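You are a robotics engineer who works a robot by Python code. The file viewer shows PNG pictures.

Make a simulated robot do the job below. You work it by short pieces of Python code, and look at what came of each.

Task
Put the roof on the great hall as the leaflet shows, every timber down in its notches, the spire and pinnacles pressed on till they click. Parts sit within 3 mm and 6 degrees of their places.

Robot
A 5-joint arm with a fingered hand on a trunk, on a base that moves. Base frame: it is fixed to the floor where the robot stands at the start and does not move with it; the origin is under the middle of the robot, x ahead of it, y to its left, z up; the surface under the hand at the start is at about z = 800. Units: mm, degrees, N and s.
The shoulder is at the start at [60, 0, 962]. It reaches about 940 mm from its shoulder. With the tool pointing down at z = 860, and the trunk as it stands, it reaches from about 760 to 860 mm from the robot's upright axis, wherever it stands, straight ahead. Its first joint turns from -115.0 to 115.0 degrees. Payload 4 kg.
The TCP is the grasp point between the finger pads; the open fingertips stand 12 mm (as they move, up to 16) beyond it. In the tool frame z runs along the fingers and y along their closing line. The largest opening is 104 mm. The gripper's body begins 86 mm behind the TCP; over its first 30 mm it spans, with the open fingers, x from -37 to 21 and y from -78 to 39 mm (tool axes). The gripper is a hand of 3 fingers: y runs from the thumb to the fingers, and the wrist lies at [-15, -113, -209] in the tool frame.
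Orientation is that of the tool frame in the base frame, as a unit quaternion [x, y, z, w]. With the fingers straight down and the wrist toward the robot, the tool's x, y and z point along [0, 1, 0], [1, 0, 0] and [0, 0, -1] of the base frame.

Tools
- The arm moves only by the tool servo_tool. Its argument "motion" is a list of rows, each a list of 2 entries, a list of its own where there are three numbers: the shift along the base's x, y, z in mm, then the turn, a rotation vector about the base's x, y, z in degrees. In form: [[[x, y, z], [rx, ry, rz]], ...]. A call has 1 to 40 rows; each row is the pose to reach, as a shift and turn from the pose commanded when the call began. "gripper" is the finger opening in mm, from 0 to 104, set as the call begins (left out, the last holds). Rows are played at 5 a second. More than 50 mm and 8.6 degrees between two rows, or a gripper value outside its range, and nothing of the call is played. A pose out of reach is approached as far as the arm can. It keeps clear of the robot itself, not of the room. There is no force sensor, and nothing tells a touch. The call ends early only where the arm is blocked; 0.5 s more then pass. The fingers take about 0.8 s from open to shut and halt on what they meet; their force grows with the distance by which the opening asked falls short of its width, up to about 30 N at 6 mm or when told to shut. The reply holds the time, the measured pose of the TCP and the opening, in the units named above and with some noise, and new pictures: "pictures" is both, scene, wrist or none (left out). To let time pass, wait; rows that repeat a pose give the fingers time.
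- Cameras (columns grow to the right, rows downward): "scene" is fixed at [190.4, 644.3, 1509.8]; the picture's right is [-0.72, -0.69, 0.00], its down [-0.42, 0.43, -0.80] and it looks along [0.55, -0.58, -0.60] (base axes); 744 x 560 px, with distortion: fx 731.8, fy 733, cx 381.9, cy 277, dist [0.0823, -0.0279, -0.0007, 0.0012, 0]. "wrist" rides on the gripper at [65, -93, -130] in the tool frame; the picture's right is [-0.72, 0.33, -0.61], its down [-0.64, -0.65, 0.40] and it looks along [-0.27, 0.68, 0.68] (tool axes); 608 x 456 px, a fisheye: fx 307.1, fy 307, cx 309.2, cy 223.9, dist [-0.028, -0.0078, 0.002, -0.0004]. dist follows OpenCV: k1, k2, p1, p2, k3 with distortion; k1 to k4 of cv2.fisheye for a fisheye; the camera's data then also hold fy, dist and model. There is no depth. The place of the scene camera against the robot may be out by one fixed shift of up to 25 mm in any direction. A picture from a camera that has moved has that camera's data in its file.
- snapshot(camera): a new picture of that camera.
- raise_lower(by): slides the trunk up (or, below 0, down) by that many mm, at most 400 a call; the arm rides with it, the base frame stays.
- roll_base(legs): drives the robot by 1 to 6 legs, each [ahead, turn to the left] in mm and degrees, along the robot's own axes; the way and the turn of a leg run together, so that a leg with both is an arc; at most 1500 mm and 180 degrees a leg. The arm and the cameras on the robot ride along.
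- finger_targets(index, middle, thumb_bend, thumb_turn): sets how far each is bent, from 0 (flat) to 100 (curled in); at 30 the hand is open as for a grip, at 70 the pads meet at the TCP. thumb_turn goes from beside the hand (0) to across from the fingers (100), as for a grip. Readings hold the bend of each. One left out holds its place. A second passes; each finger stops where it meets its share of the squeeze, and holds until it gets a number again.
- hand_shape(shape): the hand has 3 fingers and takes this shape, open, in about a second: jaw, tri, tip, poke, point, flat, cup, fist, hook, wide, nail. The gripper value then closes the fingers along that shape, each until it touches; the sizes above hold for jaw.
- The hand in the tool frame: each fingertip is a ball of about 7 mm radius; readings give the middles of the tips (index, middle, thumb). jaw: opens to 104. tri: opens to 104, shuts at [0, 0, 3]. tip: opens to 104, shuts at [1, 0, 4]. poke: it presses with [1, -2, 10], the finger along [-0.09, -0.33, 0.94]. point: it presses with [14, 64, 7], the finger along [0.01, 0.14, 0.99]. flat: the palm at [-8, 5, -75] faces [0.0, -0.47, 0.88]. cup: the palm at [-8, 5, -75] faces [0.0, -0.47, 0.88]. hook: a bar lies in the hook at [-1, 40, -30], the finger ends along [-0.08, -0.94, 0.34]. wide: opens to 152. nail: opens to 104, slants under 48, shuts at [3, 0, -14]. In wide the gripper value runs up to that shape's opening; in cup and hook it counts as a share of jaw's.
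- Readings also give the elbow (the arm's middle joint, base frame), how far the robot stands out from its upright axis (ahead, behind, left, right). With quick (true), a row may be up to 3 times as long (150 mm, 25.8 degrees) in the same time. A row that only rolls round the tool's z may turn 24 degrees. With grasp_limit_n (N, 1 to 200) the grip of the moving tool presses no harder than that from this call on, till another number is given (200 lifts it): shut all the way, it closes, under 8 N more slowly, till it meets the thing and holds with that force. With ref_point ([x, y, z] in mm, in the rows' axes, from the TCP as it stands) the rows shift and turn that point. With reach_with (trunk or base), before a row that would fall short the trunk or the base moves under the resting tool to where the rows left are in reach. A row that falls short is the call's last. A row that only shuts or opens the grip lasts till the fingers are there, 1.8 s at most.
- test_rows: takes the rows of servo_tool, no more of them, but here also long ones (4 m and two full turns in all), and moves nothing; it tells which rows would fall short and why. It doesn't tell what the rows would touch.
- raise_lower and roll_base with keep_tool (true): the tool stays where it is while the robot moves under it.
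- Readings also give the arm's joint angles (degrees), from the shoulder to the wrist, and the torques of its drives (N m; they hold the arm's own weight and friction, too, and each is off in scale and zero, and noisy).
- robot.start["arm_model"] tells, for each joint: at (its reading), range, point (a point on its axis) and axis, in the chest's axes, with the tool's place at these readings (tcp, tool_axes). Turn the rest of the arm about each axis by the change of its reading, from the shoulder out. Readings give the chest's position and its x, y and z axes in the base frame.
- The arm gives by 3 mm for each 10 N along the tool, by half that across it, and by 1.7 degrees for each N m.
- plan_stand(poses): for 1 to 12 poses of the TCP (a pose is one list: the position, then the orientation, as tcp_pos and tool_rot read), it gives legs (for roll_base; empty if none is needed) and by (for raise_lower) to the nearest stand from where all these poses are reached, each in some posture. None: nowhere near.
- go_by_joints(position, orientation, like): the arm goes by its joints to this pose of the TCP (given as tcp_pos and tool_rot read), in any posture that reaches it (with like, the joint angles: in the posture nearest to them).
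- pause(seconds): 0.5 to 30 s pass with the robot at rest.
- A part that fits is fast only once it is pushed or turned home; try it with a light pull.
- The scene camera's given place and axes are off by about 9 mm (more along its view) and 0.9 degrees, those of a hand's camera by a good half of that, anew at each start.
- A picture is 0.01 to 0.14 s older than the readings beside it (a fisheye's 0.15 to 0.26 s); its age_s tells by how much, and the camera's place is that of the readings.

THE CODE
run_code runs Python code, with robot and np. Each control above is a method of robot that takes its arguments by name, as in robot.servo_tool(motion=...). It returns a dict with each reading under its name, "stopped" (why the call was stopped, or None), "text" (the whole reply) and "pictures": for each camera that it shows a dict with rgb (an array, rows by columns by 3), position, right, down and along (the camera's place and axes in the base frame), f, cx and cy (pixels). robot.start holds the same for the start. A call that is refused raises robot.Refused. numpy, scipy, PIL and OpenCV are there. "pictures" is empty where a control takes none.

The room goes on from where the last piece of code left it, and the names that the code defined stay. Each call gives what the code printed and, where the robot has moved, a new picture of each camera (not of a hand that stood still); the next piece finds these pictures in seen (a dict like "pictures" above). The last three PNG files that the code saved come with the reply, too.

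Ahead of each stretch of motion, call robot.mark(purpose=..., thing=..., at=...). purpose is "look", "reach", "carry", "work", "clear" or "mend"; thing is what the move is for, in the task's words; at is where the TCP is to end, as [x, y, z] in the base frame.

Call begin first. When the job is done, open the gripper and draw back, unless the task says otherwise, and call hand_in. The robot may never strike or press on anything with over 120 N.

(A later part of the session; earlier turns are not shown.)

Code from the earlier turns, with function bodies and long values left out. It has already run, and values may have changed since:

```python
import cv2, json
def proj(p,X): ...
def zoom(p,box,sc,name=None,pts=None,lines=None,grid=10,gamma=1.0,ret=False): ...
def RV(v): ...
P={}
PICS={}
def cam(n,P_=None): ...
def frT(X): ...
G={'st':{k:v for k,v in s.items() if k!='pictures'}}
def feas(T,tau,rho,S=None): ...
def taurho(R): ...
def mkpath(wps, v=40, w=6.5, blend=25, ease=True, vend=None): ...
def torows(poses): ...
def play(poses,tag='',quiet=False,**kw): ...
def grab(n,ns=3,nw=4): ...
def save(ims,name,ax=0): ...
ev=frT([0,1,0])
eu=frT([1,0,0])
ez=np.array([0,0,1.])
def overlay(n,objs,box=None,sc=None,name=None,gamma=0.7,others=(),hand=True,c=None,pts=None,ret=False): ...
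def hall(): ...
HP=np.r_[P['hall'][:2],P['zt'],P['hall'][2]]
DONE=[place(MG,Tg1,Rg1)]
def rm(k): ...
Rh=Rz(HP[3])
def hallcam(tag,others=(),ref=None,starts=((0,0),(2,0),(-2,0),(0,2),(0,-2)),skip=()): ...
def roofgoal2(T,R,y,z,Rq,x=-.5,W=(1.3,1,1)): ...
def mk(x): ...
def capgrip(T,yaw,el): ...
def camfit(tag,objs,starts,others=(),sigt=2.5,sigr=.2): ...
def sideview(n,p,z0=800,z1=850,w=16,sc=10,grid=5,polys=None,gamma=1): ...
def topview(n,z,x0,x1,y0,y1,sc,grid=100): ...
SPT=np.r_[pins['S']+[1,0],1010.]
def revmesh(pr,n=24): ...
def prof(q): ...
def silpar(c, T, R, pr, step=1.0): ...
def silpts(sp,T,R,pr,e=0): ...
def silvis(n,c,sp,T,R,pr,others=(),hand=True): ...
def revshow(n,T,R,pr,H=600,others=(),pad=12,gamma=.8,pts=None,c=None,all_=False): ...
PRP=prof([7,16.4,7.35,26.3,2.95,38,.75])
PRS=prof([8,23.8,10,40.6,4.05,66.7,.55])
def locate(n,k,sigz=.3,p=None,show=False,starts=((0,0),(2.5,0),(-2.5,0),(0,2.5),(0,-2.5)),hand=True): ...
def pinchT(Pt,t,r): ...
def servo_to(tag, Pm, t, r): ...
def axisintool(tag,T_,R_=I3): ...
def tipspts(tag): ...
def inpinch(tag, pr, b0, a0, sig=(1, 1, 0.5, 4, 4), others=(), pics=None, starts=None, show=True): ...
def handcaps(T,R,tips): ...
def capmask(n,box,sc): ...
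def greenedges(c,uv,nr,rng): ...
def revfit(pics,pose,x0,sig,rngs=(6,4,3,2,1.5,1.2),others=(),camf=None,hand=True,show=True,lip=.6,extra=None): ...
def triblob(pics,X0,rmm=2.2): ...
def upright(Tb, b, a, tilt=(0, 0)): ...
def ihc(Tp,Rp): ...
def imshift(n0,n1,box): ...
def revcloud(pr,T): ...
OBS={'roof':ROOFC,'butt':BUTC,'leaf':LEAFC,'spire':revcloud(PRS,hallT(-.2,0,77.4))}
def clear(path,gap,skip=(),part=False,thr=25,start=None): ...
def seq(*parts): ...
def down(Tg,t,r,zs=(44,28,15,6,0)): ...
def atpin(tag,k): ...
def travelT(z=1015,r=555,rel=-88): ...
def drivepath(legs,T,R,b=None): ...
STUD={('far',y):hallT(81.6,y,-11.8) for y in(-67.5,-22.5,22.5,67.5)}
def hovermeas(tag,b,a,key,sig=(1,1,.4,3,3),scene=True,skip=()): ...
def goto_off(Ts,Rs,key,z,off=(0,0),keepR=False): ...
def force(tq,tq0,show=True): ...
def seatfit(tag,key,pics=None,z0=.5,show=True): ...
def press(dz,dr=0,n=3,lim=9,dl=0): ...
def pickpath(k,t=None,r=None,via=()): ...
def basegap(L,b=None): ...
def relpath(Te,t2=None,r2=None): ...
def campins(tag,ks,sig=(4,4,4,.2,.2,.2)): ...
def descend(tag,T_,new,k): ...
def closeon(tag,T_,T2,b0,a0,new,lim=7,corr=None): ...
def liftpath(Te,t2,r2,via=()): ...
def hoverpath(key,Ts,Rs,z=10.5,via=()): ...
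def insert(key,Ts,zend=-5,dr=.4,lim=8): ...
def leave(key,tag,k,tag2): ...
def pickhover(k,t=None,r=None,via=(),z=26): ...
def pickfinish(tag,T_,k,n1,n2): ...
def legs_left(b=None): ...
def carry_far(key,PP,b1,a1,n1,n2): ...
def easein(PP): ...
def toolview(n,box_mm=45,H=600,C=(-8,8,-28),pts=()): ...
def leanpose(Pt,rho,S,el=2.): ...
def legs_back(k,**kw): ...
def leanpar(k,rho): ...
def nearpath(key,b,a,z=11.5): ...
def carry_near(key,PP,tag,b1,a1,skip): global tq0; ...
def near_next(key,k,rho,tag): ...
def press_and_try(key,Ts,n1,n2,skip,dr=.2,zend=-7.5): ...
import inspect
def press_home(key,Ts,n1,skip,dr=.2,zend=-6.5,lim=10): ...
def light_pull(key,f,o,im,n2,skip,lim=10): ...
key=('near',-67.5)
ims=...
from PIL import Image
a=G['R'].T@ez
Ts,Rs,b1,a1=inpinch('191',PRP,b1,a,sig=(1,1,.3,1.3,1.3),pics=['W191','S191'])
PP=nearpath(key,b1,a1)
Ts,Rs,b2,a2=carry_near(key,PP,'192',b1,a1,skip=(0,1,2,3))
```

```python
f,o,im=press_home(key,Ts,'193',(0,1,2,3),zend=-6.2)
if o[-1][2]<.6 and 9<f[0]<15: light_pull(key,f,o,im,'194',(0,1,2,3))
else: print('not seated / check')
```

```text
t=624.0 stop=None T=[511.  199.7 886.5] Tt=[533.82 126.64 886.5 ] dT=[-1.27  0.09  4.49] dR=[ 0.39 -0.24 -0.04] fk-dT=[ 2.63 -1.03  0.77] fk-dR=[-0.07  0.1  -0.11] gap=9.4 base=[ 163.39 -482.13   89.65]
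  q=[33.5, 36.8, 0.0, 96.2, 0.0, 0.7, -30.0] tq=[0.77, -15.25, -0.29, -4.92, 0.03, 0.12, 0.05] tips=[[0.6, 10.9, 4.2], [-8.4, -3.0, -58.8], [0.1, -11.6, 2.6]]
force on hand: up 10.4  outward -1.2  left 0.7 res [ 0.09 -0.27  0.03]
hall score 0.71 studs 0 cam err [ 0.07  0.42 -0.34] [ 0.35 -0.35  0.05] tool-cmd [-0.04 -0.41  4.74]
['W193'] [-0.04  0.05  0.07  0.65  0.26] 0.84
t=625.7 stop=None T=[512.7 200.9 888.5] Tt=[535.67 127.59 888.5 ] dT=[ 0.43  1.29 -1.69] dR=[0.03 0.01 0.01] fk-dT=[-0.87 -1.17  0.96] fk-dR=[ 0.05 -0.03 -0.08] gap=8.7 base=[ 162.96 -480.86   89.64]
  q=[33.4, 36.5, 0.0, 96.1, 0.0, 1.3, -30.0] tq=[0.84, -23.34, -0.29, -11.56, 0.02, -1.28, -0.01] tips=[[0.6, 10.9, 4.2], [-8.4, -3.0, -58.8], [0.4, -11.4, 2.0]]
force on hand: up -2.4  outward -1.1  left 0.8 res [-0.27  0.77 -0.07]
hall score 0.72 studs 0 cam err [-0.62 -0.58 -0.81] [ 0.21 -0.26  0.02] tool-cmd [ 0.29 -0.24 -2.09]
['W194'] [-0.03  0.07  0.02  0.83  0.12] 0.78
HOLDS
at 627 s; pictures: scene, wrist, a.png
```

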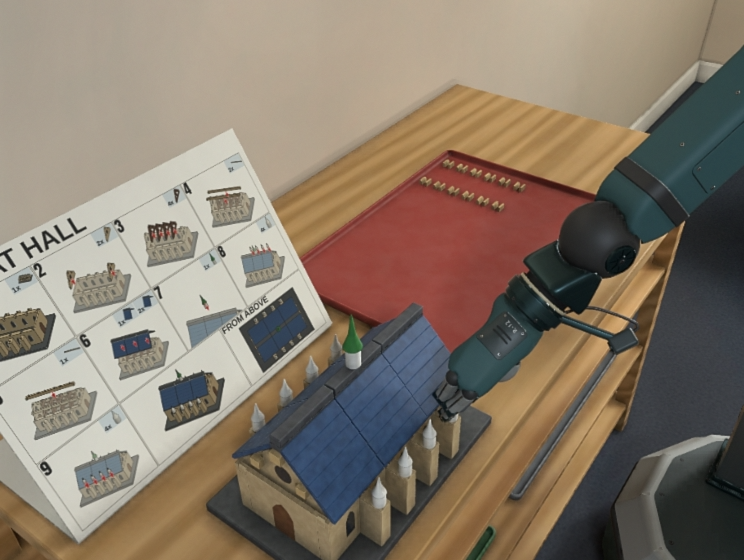

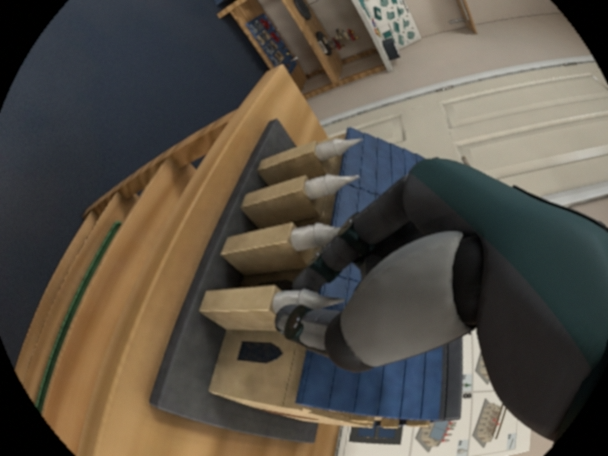

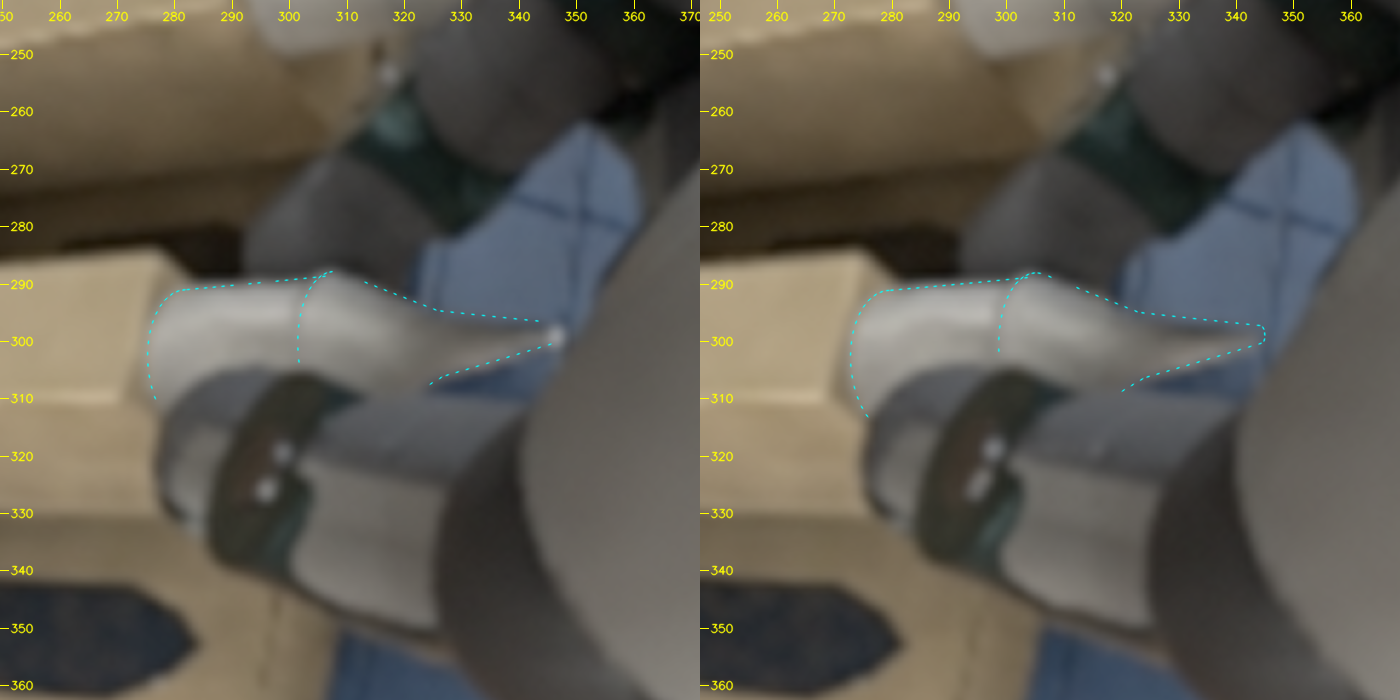

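```python
OBS['p%s%g'%key]=revcloud(PRP,STUD[key]); T0_=G['T'].copy(); t,r,_=taurho(G['R']); Tb=T0_+[0,0,58]-eu*8
PA=[(p,feas(p,t,r)) for p in(T0_-eu*.3,T0_+[0,0,2]-eu*.7,T0_+[0,0,12]-eu,T0_+[0,0,30]-eu*2,Tb-[0,0,8])]
Tf=frT([500,-10,1010])
PP=seq(PA,lambda:mkpath([(Tb-ev*18+[0,0,12]-eu*6,t,r),(Tf,t,r)],v=40,blend=20))
c=clear(PA,21,thr=30); c2=clear(PP[len(PA):],70,thr=60,start=PA[-1]); o=robot.test_rows(motion=torows(PP)); print(o['text'][:40],len(PP))
assert 'every row' in o['text'] and min(v[0] for v in c.values())>.8 and min(v[0] for v in c2.values())>10
robot.mark(purpose='clear',thing='pinnacle',at=Tf.tolist()); r_=play(PA,gripper=21,quiet=True); assert not r_['stopped']
play(PP[len(PA):],gripper=70); grab('195',ns=6,nw=6)
for k in STUD: print(k,end=' '); seatfit('195',k,pics=[['S195']])
im=PICS['S195']['rgb'][285:560,190:510]; Image.fromarray(cv2.resize(np.ascontiguousarray(im).astype(np.uint8),None,fx=4,fy=4,interpolation=cv2.INTER_CUBIC)).save('a.png')
```

```text
{'roof': (3.9, 'ix1', [535.0, 126.0, 890.0]), 'butt': (8.6, 'th1', [535.0, 126.0, 890.0]), 'pnear-22.5': (10.4, 'ix2', [535.0, 126.0, 890.0]), 'pnear-67.5': (2.4, 'ix1', [534.0, 126.0, 892.0])}
{'roof': (42.8, 'ix1', [526.0, 124.0, 943.0]), 'pnear22.5': (52.1, 'ix1', [526.0, 124.0, 943.0]), 'pnear-22.5': (24.8, 'ix1', [526.0, 124.0, 943.0]), 'pnear-67.5': (42.3, 'ix1', [526.0, 124.0, 943.0])}
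every row is in reach
fingertips at the  11
t=629.8 stop=None T=[ 496.5   60.4 1010.5] Tt=[ 500.07   -9.29 1010.5 ] dT=[-0.03  0.72  0.5 ] dR=[ 0.44 -0.09 -0.16] fk-dT=[-0.29 -1.19  0.56] fk-dR=[-0.02  0.03 -0.01] gap=72.5 base=[ 162.84 -481.04   89.65]
  q=[38.5, 6.5, 0.0, 118.8, 0.0, 8.3, -29.8] tq=[1.05, -12.49, -0.27, -10.03, 0.06, -0.81, -0.02] tips=[[0.1, 42.1, 4.2], [-9.2, -4.3, -46.7], [0.5, -43.0, 2.4]]
('far', -67.5) ['S195'] [-0.08 -0.07  0.4   0.54 -0.32] 0.87
('far', -22.5) ['S195'] [-0.05 -0.05  0.36  0.21 -0.04] 0.94
('far', 22.5) ['S195'] [-0.05 -0.04  0.01  0.12 -0.18] 0.89
('far', 67.5) ['S195'] [-0.01 -0.02  0.43  0.08 -0.08] 0.89
('near', -67.5) ['S195'] [-0.22 -0.11 -0.33 -0.09 -0.73] 0.75
('near', -22.5) ['S195'] [-0.03 -0.01  0.04 -0.11 -0.4 ] 0.82
('near', 22.5) ['S195'] [-0.06 -0.04  0.01 -0.11 -0.02] 0.81
('near', 67.5) ['S195'] [-0.04 -0.03  0.01 -0.21 -0.05] 0.8
at 630 s; pictures: scene, wrist, a.png
```

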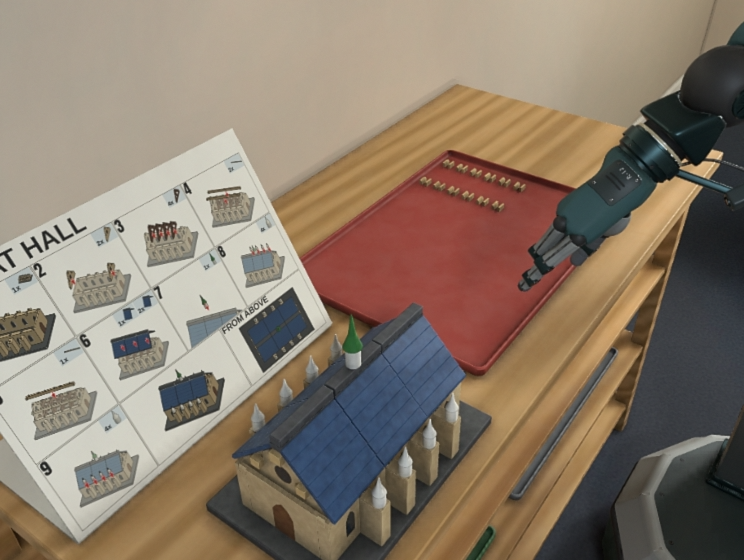

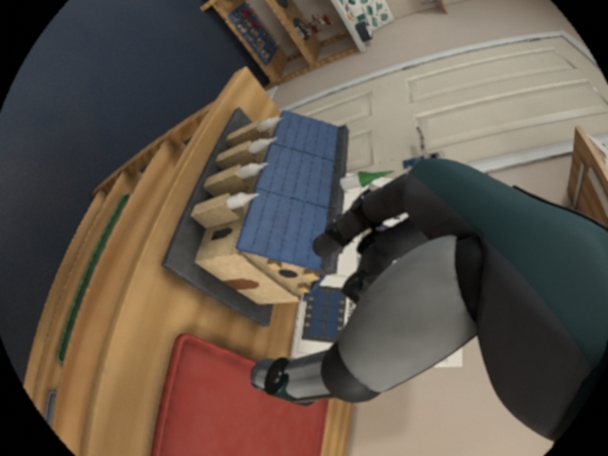

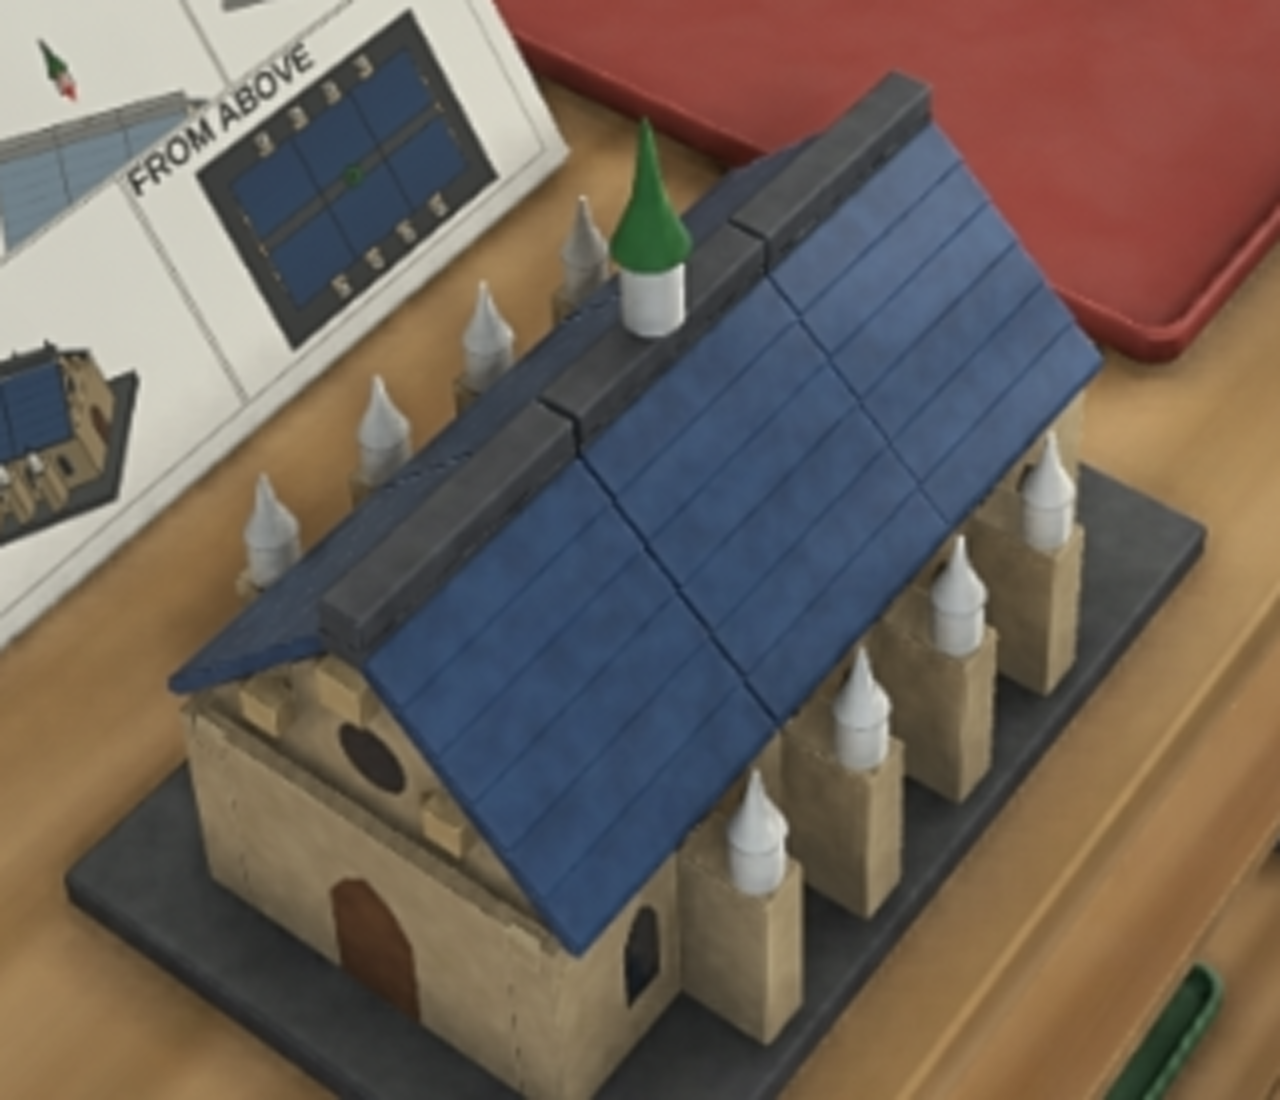

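```python
print([type(d) for d in DONE[-3:]], [len(d) for d in DONE[-3:]])
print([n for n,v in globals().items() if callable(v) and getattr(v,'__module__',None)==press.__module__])
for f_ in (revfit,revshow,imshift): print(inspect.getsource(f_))
print(SPT, Rh.T@(np.array(SPT)-HP[:3]) if np.size(SPT)==3 else None, HP)
for d in DONE[-3:]: print(d[1:] if len(d)>1 else d)
```

```text
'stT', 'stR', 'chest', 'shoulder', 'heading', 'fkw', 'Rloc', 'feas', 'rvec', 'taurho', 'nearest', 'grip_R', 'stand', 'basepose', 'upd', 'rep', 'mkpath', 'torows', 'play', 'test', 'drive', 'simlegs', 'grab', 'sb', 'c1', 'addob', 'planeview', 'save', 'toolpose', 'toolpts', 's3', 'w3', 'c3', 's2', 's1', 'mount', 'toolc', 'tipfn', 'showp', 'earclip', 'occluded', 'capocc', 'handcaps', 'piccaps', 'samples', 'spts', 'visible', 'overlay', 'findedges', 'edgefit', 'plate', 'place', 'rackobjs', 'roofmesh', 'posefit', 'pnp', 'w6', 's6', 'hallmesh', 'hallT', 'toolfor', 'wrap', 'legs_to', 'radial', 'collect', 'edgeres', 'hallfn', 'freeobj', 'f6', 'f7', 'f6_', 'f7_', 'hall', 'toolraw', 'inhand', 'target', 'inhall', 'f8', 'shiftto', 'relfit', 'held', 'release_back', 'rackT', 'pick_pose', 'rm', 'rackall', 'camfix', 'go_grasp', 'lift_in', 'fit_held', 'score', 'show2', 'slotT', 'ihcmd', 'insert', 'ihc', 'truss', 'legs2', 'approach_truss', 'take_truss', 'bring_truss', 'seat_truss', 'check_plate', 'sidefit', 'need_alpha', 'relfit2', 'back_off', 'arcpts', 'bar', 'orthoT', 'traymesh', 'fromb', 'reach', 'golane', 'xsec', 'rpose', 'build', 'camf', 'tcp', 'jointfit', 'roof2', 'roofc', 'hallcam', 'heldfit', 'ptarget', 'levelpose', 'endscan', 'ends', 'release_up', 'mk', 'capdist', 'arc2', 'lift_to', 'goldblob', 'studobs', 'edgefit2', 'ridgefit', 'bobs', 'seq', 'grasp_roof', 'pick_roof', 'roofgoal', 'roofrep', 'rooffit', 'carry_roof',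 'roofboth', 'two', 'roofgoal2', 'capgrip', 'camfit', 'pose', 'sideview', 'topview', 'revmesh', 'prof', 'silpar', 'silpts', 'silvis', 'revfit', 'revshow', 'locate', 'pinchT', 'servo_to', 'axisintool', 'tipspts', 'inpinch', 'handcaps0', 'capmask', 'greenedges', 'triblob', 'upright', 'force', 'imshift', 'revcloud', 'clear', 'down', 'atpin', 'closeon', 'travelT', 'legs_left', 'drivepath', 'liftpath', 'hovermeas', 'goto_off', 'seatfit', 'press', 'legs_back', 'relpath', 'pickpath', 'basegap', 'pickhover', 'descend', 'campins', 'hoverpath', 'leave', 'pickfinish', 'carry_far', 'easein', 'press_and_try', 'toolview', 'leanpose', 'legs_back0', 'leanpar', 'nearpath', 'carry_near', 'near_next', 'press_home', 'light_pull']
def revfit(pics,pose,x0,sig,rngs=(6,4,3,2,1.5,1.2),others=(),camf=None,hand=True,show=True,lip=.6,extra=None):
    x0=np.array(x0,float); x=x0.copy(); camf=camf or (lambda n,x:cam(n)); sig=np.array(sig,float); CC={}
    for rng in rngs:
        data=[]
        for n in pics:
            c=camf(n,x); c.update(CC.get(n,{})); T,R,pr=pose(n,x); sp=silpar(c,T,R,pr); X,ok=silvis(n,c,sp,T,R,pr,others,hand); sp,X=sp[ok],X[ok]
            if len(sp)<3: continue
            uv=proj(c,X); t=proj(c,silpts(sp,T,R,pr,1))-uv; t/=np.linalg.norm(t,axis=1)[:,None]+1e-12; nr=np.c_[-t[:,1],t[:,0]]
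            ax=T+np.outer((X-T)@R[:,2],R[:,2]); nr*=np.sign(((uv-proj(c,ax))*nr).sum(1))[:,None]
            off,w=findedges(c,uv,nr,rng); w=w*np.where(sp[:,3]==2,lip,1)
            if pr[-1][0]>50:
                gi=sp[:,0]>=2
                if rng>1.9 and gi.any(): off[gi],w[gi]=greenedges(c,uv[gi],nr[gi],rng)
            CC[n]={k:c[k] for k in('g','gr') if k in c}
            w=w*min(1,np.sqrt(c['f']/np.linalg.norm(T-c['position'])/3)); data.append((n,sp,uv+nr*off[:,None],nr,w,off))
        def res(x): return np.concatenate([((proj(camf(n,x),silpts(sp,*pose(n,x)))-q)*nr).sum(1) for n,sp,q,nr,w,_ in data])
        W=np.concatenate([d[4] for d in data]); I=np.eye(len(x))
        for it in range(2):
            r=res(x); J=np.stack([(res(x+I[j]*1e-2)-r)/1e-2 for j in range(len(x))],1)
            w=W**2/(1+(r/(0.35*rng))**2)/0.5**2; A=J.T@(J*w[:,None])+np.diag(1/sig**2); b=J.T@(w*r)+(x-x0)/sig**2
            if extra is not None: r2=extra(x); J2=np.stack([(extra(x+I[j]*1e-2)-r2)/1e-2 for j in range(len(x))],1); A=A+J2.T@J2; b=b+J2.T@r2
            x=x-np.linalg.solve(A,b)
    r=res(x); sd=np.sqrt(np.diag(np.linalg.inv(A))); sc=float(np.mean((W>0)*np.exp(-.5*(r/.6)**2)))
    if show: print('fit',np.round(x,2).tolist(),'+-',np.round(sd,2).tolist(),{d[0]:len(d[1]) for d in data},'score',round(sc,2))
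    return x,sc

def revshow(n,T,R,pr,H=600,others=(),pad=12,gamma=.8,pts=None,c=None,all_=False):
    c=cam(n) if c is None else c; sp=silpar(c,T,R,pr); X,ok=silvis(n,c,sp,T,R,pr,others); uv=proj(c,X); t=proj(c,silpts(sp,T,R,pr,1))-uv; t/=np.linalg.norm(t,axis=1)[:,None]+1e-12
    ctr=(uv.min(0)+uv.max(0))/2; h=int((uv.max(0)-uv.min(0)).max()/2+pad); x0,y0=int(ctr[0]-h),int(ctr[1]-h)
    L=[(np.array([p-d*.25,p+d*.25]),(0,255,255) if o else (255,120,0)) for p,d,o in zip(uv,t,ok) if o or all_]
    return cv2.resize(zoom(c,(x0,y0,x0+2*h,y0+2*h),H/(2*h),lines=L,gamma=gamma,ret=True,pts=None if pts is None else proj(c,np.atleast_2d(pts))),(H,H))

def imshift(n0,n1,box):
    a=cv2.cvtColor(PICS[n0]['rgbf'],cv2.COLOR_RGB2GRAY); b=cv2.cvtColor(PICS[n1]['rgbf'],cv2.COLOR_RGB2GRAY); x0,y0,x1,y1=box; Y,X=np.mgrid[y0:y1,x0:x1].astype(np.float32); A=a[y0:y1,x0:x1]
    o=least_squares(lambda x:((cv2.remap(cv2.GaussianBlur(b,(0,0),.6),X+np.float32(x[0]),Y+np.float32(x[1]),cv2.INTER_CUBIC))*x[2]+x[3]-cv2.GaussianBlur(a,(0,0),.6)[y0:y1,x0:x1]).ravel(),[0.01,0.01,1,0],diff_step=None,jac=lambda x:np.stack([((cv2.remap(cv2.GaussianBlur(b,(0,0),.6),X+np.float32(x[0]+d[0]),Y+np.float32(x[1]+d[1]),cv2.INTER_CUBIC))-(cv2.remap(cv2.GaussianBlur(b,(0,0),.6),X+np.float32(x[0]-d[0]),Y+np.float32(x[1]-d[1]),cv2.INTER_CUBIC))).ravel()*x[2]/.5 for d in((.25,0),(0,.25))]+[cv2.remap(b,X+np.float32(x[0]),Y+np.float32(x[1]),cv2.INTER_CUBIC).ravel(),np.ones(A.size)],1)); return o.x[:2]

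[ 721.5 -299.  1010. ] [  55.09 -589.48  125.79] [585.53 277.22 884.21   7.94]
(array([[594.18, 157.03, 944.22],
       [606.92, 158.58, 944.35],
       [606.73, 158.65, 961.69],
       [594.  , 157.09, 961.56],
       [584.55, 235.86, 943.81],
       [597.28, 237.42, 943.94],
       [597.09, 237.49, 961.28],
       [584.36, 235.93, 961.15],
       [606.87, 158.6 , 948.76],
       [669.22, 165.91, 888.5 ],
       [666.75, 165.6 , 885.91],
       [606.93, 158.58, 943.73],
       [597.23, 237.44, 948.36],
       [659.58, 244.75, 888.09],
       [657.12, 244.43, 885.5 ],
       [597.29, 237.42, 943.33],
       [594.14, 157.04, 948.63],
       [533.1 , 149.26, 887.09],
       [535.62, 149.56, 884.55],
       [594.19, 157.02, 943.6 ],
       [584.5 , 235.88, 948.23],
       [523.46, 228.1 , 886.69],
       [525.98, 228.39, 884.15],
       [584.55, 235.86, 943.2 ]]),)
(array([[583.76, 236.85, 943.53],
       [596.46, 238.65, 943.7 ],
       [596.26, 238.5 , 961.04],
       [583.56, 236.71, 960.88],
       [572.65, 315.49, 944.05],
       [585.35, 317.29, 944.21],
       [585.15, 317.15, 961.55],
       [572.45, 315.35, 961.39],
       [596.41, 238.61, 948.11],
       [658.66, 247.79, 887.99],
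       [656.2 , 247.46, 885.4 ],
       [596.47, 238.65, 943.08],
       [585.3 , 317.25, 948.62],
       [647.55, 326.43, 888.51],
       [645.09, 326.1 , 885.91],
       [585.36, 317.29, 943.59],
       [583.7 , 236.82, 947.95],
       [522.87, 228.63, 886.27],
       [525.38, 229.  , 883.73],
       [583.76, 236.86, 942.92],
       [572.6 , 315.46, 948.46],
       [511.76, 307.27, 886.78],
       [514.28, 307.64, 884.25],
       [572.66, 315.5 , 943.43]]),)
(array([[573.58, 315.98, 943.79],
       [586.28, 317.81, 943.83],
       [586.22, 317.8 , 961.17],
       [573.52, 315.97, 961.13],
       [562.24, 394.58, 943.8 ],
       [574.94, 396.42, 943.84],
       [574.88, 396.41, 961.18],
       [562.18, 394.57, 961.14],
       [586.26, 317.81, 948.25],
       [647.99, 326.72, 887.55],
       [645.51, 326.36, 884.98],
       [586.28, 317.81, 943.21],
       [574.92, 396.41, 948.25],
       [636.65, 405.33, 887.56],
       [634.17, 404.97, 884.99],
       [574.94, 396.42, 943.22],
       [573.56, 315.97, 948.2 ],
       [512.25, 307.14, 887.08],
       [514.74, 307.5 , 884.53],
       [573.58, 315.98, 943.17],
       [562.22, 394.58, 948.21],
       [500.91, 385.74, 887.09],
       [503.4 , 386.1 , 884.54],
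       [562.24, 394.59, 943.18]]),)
at 630 s; pictures: none, as the robot has not moved
```

```python
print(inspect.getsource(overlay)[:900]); print([k for k in PICS if k.startswith('S1') and len(k)==4][-60:])
HPc=np.array(HP[:3]); sp0=HPc+Rh@[0,0,77.0]
x,sc=revfit(['S195'],lambda n,x:(sp0+Rh@x[:3],Rh@RV([x[3],x[4],0]),PRS),[0,0,0,0,0],[.5,.5,3,2,2],rngs=(3,2,1.5,1.2))
for ref in ('S181','S187'):
    print(ref,{nm:imshift(ref,'S195',b).round(2).tolist() for nm,b in dict(spire=(338,312,368,372),roofB=(265,420,340,500),roofC=(335,380,400,440),roofA=(385,330,440,380),gable=(232,450,320,520)).items()})
c=cam('S195'); L=[]
for d in DONE[-3:]:
    V=d[0].reshape(3,8,3) if isinstance(d,tuple) else None
    for Q in V:
        for i,j in((0,1),(1,2),(2,3),(3,0),(4,5),(5,6),(6,7),(7,4),(0,4),(1,5),(2,6),(3,7)): L.append((proj(c,np.linspace(Q[i],Q[j],6)),(255,255,0)))
im=zoom(c,(215,290,485,540),4.5,lines=L,gamma=.9,ret=True); save([im],'a.png',1)
```

```text
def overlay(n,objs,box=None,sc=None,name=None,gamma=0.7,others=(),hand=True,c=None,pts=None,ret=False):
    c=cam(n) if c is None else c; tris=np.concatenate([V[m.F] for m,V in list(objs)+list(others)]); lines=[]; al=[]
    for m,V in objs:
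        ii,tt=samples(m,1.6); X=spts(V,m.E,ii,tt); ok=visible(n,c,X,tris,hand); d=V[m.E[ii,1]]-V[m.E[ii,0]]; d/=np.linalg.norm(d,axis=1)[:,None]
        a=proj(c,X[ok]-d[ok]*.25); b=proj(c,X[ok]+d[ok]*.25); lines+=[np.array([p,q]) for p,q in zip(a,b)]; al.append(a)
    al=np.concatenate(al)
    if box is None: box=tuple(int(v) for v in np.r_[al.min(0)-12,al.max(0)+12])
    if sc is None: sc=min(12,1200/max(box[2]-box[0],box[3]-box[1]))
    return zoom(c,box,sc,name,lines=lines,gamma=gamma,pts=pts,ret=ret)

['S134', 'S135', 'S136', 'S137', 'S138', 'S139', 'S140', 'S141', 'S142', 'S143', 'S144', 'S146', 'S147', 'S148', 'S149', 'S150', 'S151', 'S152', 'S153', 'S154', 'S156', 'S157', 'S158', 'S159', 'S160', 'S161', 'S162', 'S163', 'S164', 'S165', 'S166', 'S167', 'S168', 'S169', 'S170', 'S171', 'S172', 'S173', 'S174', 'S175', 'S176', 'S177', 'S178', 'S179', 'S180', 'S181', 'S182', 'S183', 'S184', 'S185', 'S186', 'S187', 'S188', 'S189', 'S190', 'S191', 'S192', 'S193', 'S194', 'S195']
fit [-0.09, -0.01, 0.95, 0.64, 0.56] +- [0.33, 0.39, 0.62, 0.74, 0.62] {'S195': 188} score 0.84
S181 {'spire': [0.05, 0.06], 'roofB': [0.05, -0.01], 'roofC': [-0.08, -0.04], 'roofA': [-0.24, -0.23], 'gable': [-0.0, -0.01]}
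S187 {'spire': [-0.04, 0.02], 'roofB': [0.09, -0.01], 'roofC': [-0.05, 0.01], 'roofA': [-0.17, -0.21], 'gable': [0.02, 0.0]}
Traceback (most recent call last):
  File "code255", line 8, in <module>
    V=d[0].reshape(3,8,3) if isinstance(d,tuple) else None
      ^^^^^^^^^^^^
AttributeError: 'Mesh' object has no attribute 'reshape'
at 630 s; pictures: none, as the robot has not moved
```

```python
im=overlay('S195',DONE[-3:],box=(215,290,485,540),sc=4.2,others=[hall()],gamma=.85,ret=True)
hallcam('195',skip=tuple(range(8)))
for pics in (['W195'],['S195','W195']):
    try: revfit(pics,lambda n,x:(sp0+Rh@x[:3],Rh@RV([x[3],x[4],0]),PRS),[0,0,0,0,0],[.5,.5,3,2,2],rngs=(3,2,1.5,1.2))
    except Exception as e: print(pics,e)
for ref in ('S134','S137','S140','S146','S152','S160','S166'):
    print(ref,{nm:imshift(ref,'S195',b).round(2).tolist() for nm,b in dict(spire=(342,340,364,372),roofB=(265,420,340,500),roofC=(345,385,400,440)).items()})
print(PRS)
save([im,revshow('S195',sp0,Rh,PRS,H=im.shape[0],pad=8)],'a.png',1)
```

```text
hall score 0.71 studs 0 cam err [-1.22 -0.69 -0.43] [ 0.12 -0.22  0.15] tool-cmd [-0.93 -0.16 -0.43]
fit [0.06, -0.08, 0.59, -0.42, 0.55] +- [0.37, 0.39, 0.39, 1.29, 1.22] {'W195': 185} score 0.86
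fit [0.01, -0.15, 0.86, 0.04, 0.14] +- [0.16, 0.18, 0.19, 0.29, 0.26] {'S195': 188, 'W195': 183} score 0.85
S134 {'spire': [-0.09, 0.01], 'roofB': [0.11, -0.01], 'roofC': [-0.05, 0.03]}
S137 {'spire': [-0.08, -0.02], 'roofB': [0.12, -0.02], 'roofC': [-0.05, 0.04]}
S140 {'spire': [-0.1, 0.0], 'roofB': [0.11, -0.01], 'roofC': [-0.07, 0.04]}
S146 {'spire': [-0.09, -0.0], 'roofB': [0.13, -0.03], 'roofC': [-0.07, 0.04]}
S152 {'spire': [-0.08, 0.0], 'roofB': [0.08, 0.01], 'roofC': [-0.07, 0.02]}
S160 {'spire': [-0.1, -0.02], 'roofB': [0.1, -0.02], 'roofC': [-0.07, 0.03]}
S166 {'spire': [-0.14, 0.01], 'roofB': [0.03, 0.02], 'roofC': [-0.05, 0.11]}
[(0, 8), (23.8, 8), (23.8, 10), (40.6, 4.05), (66.7, 0.55)]
at 630 s; pictures: none, as the robot has not moved
```

```python
print(im.shape, im.dtype)
Image.fromarray(np.ascontiguousarray(im).astype(np.uint8)).save('final_overlay.png')
lf=PICS['S195']['rgb'][120:550,0:340]; Image.fromarray(cv2.resize(np.ascontiguousarray(lf).astype(np.uint8),None,fx=3,fy=3,interpolation=cv2.INTER_CUBIC)).save('final_leaflet.png')
```

```text
(1050, 1134, 3) uint8
at 630 s; pictures: final_overlay.png, final_leaflet.png
```

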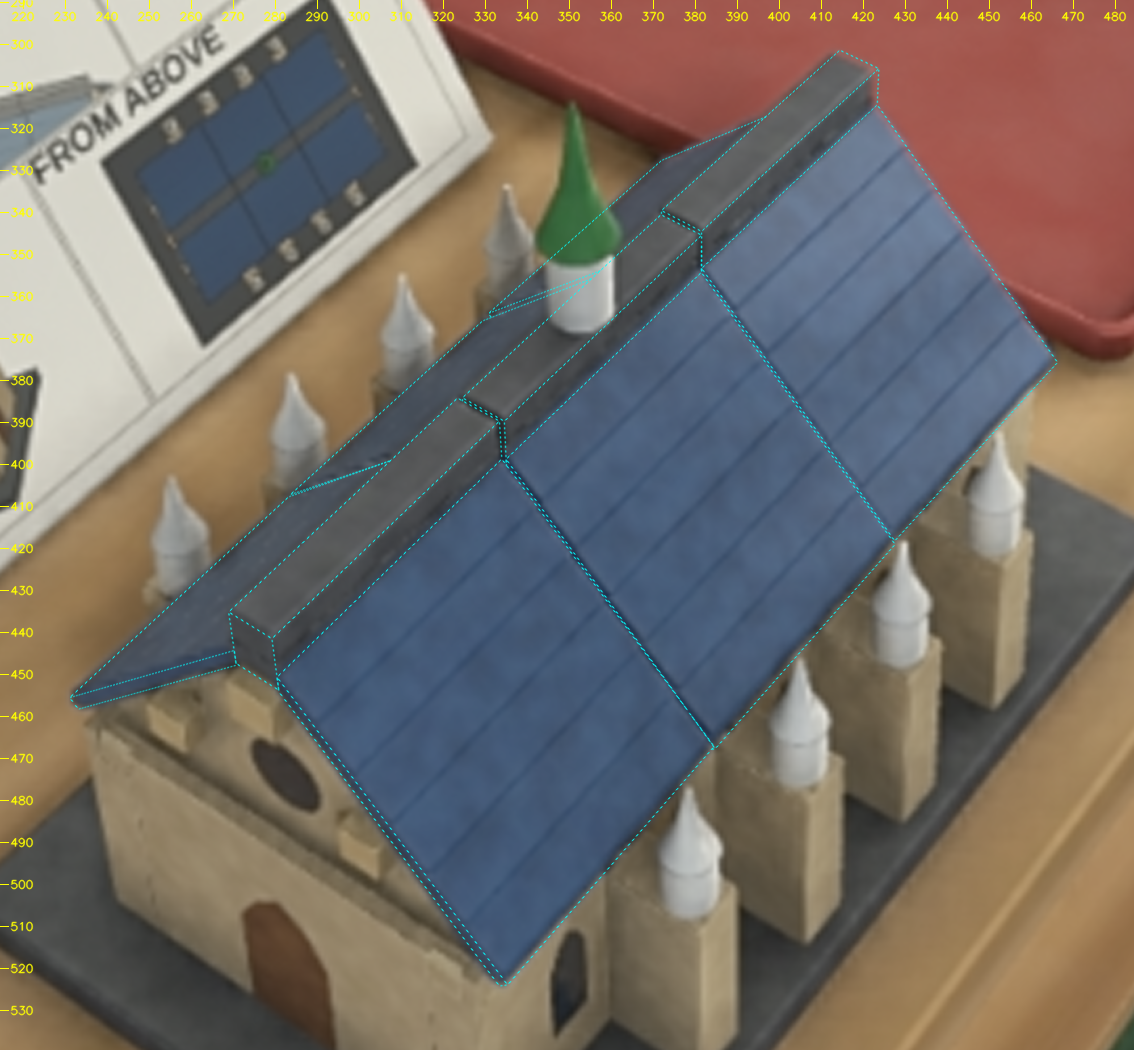

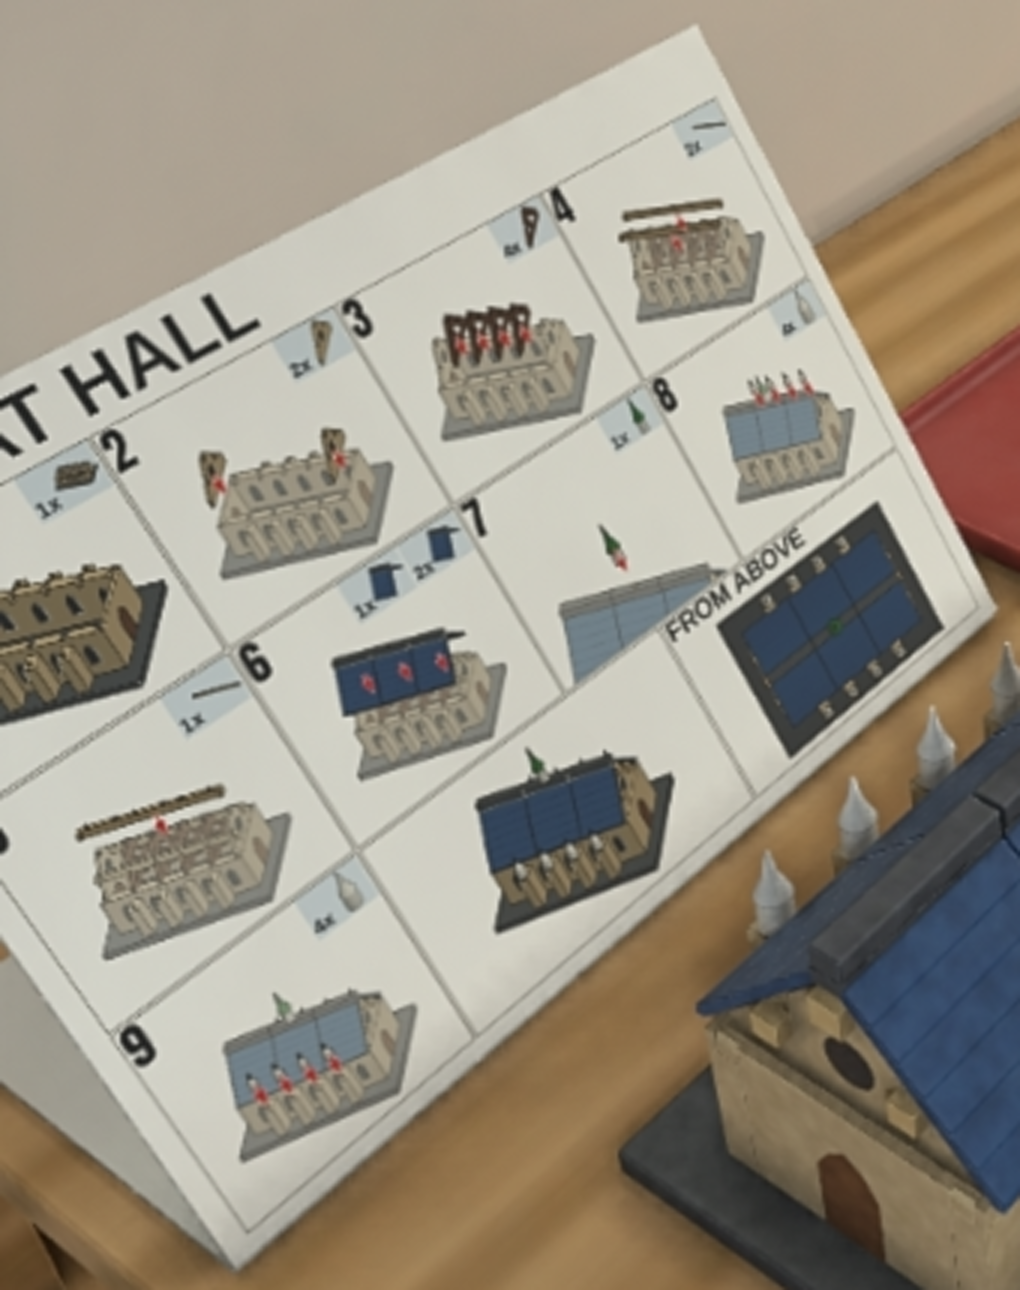

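Request:
hand_in()

```text
Handed in.
```

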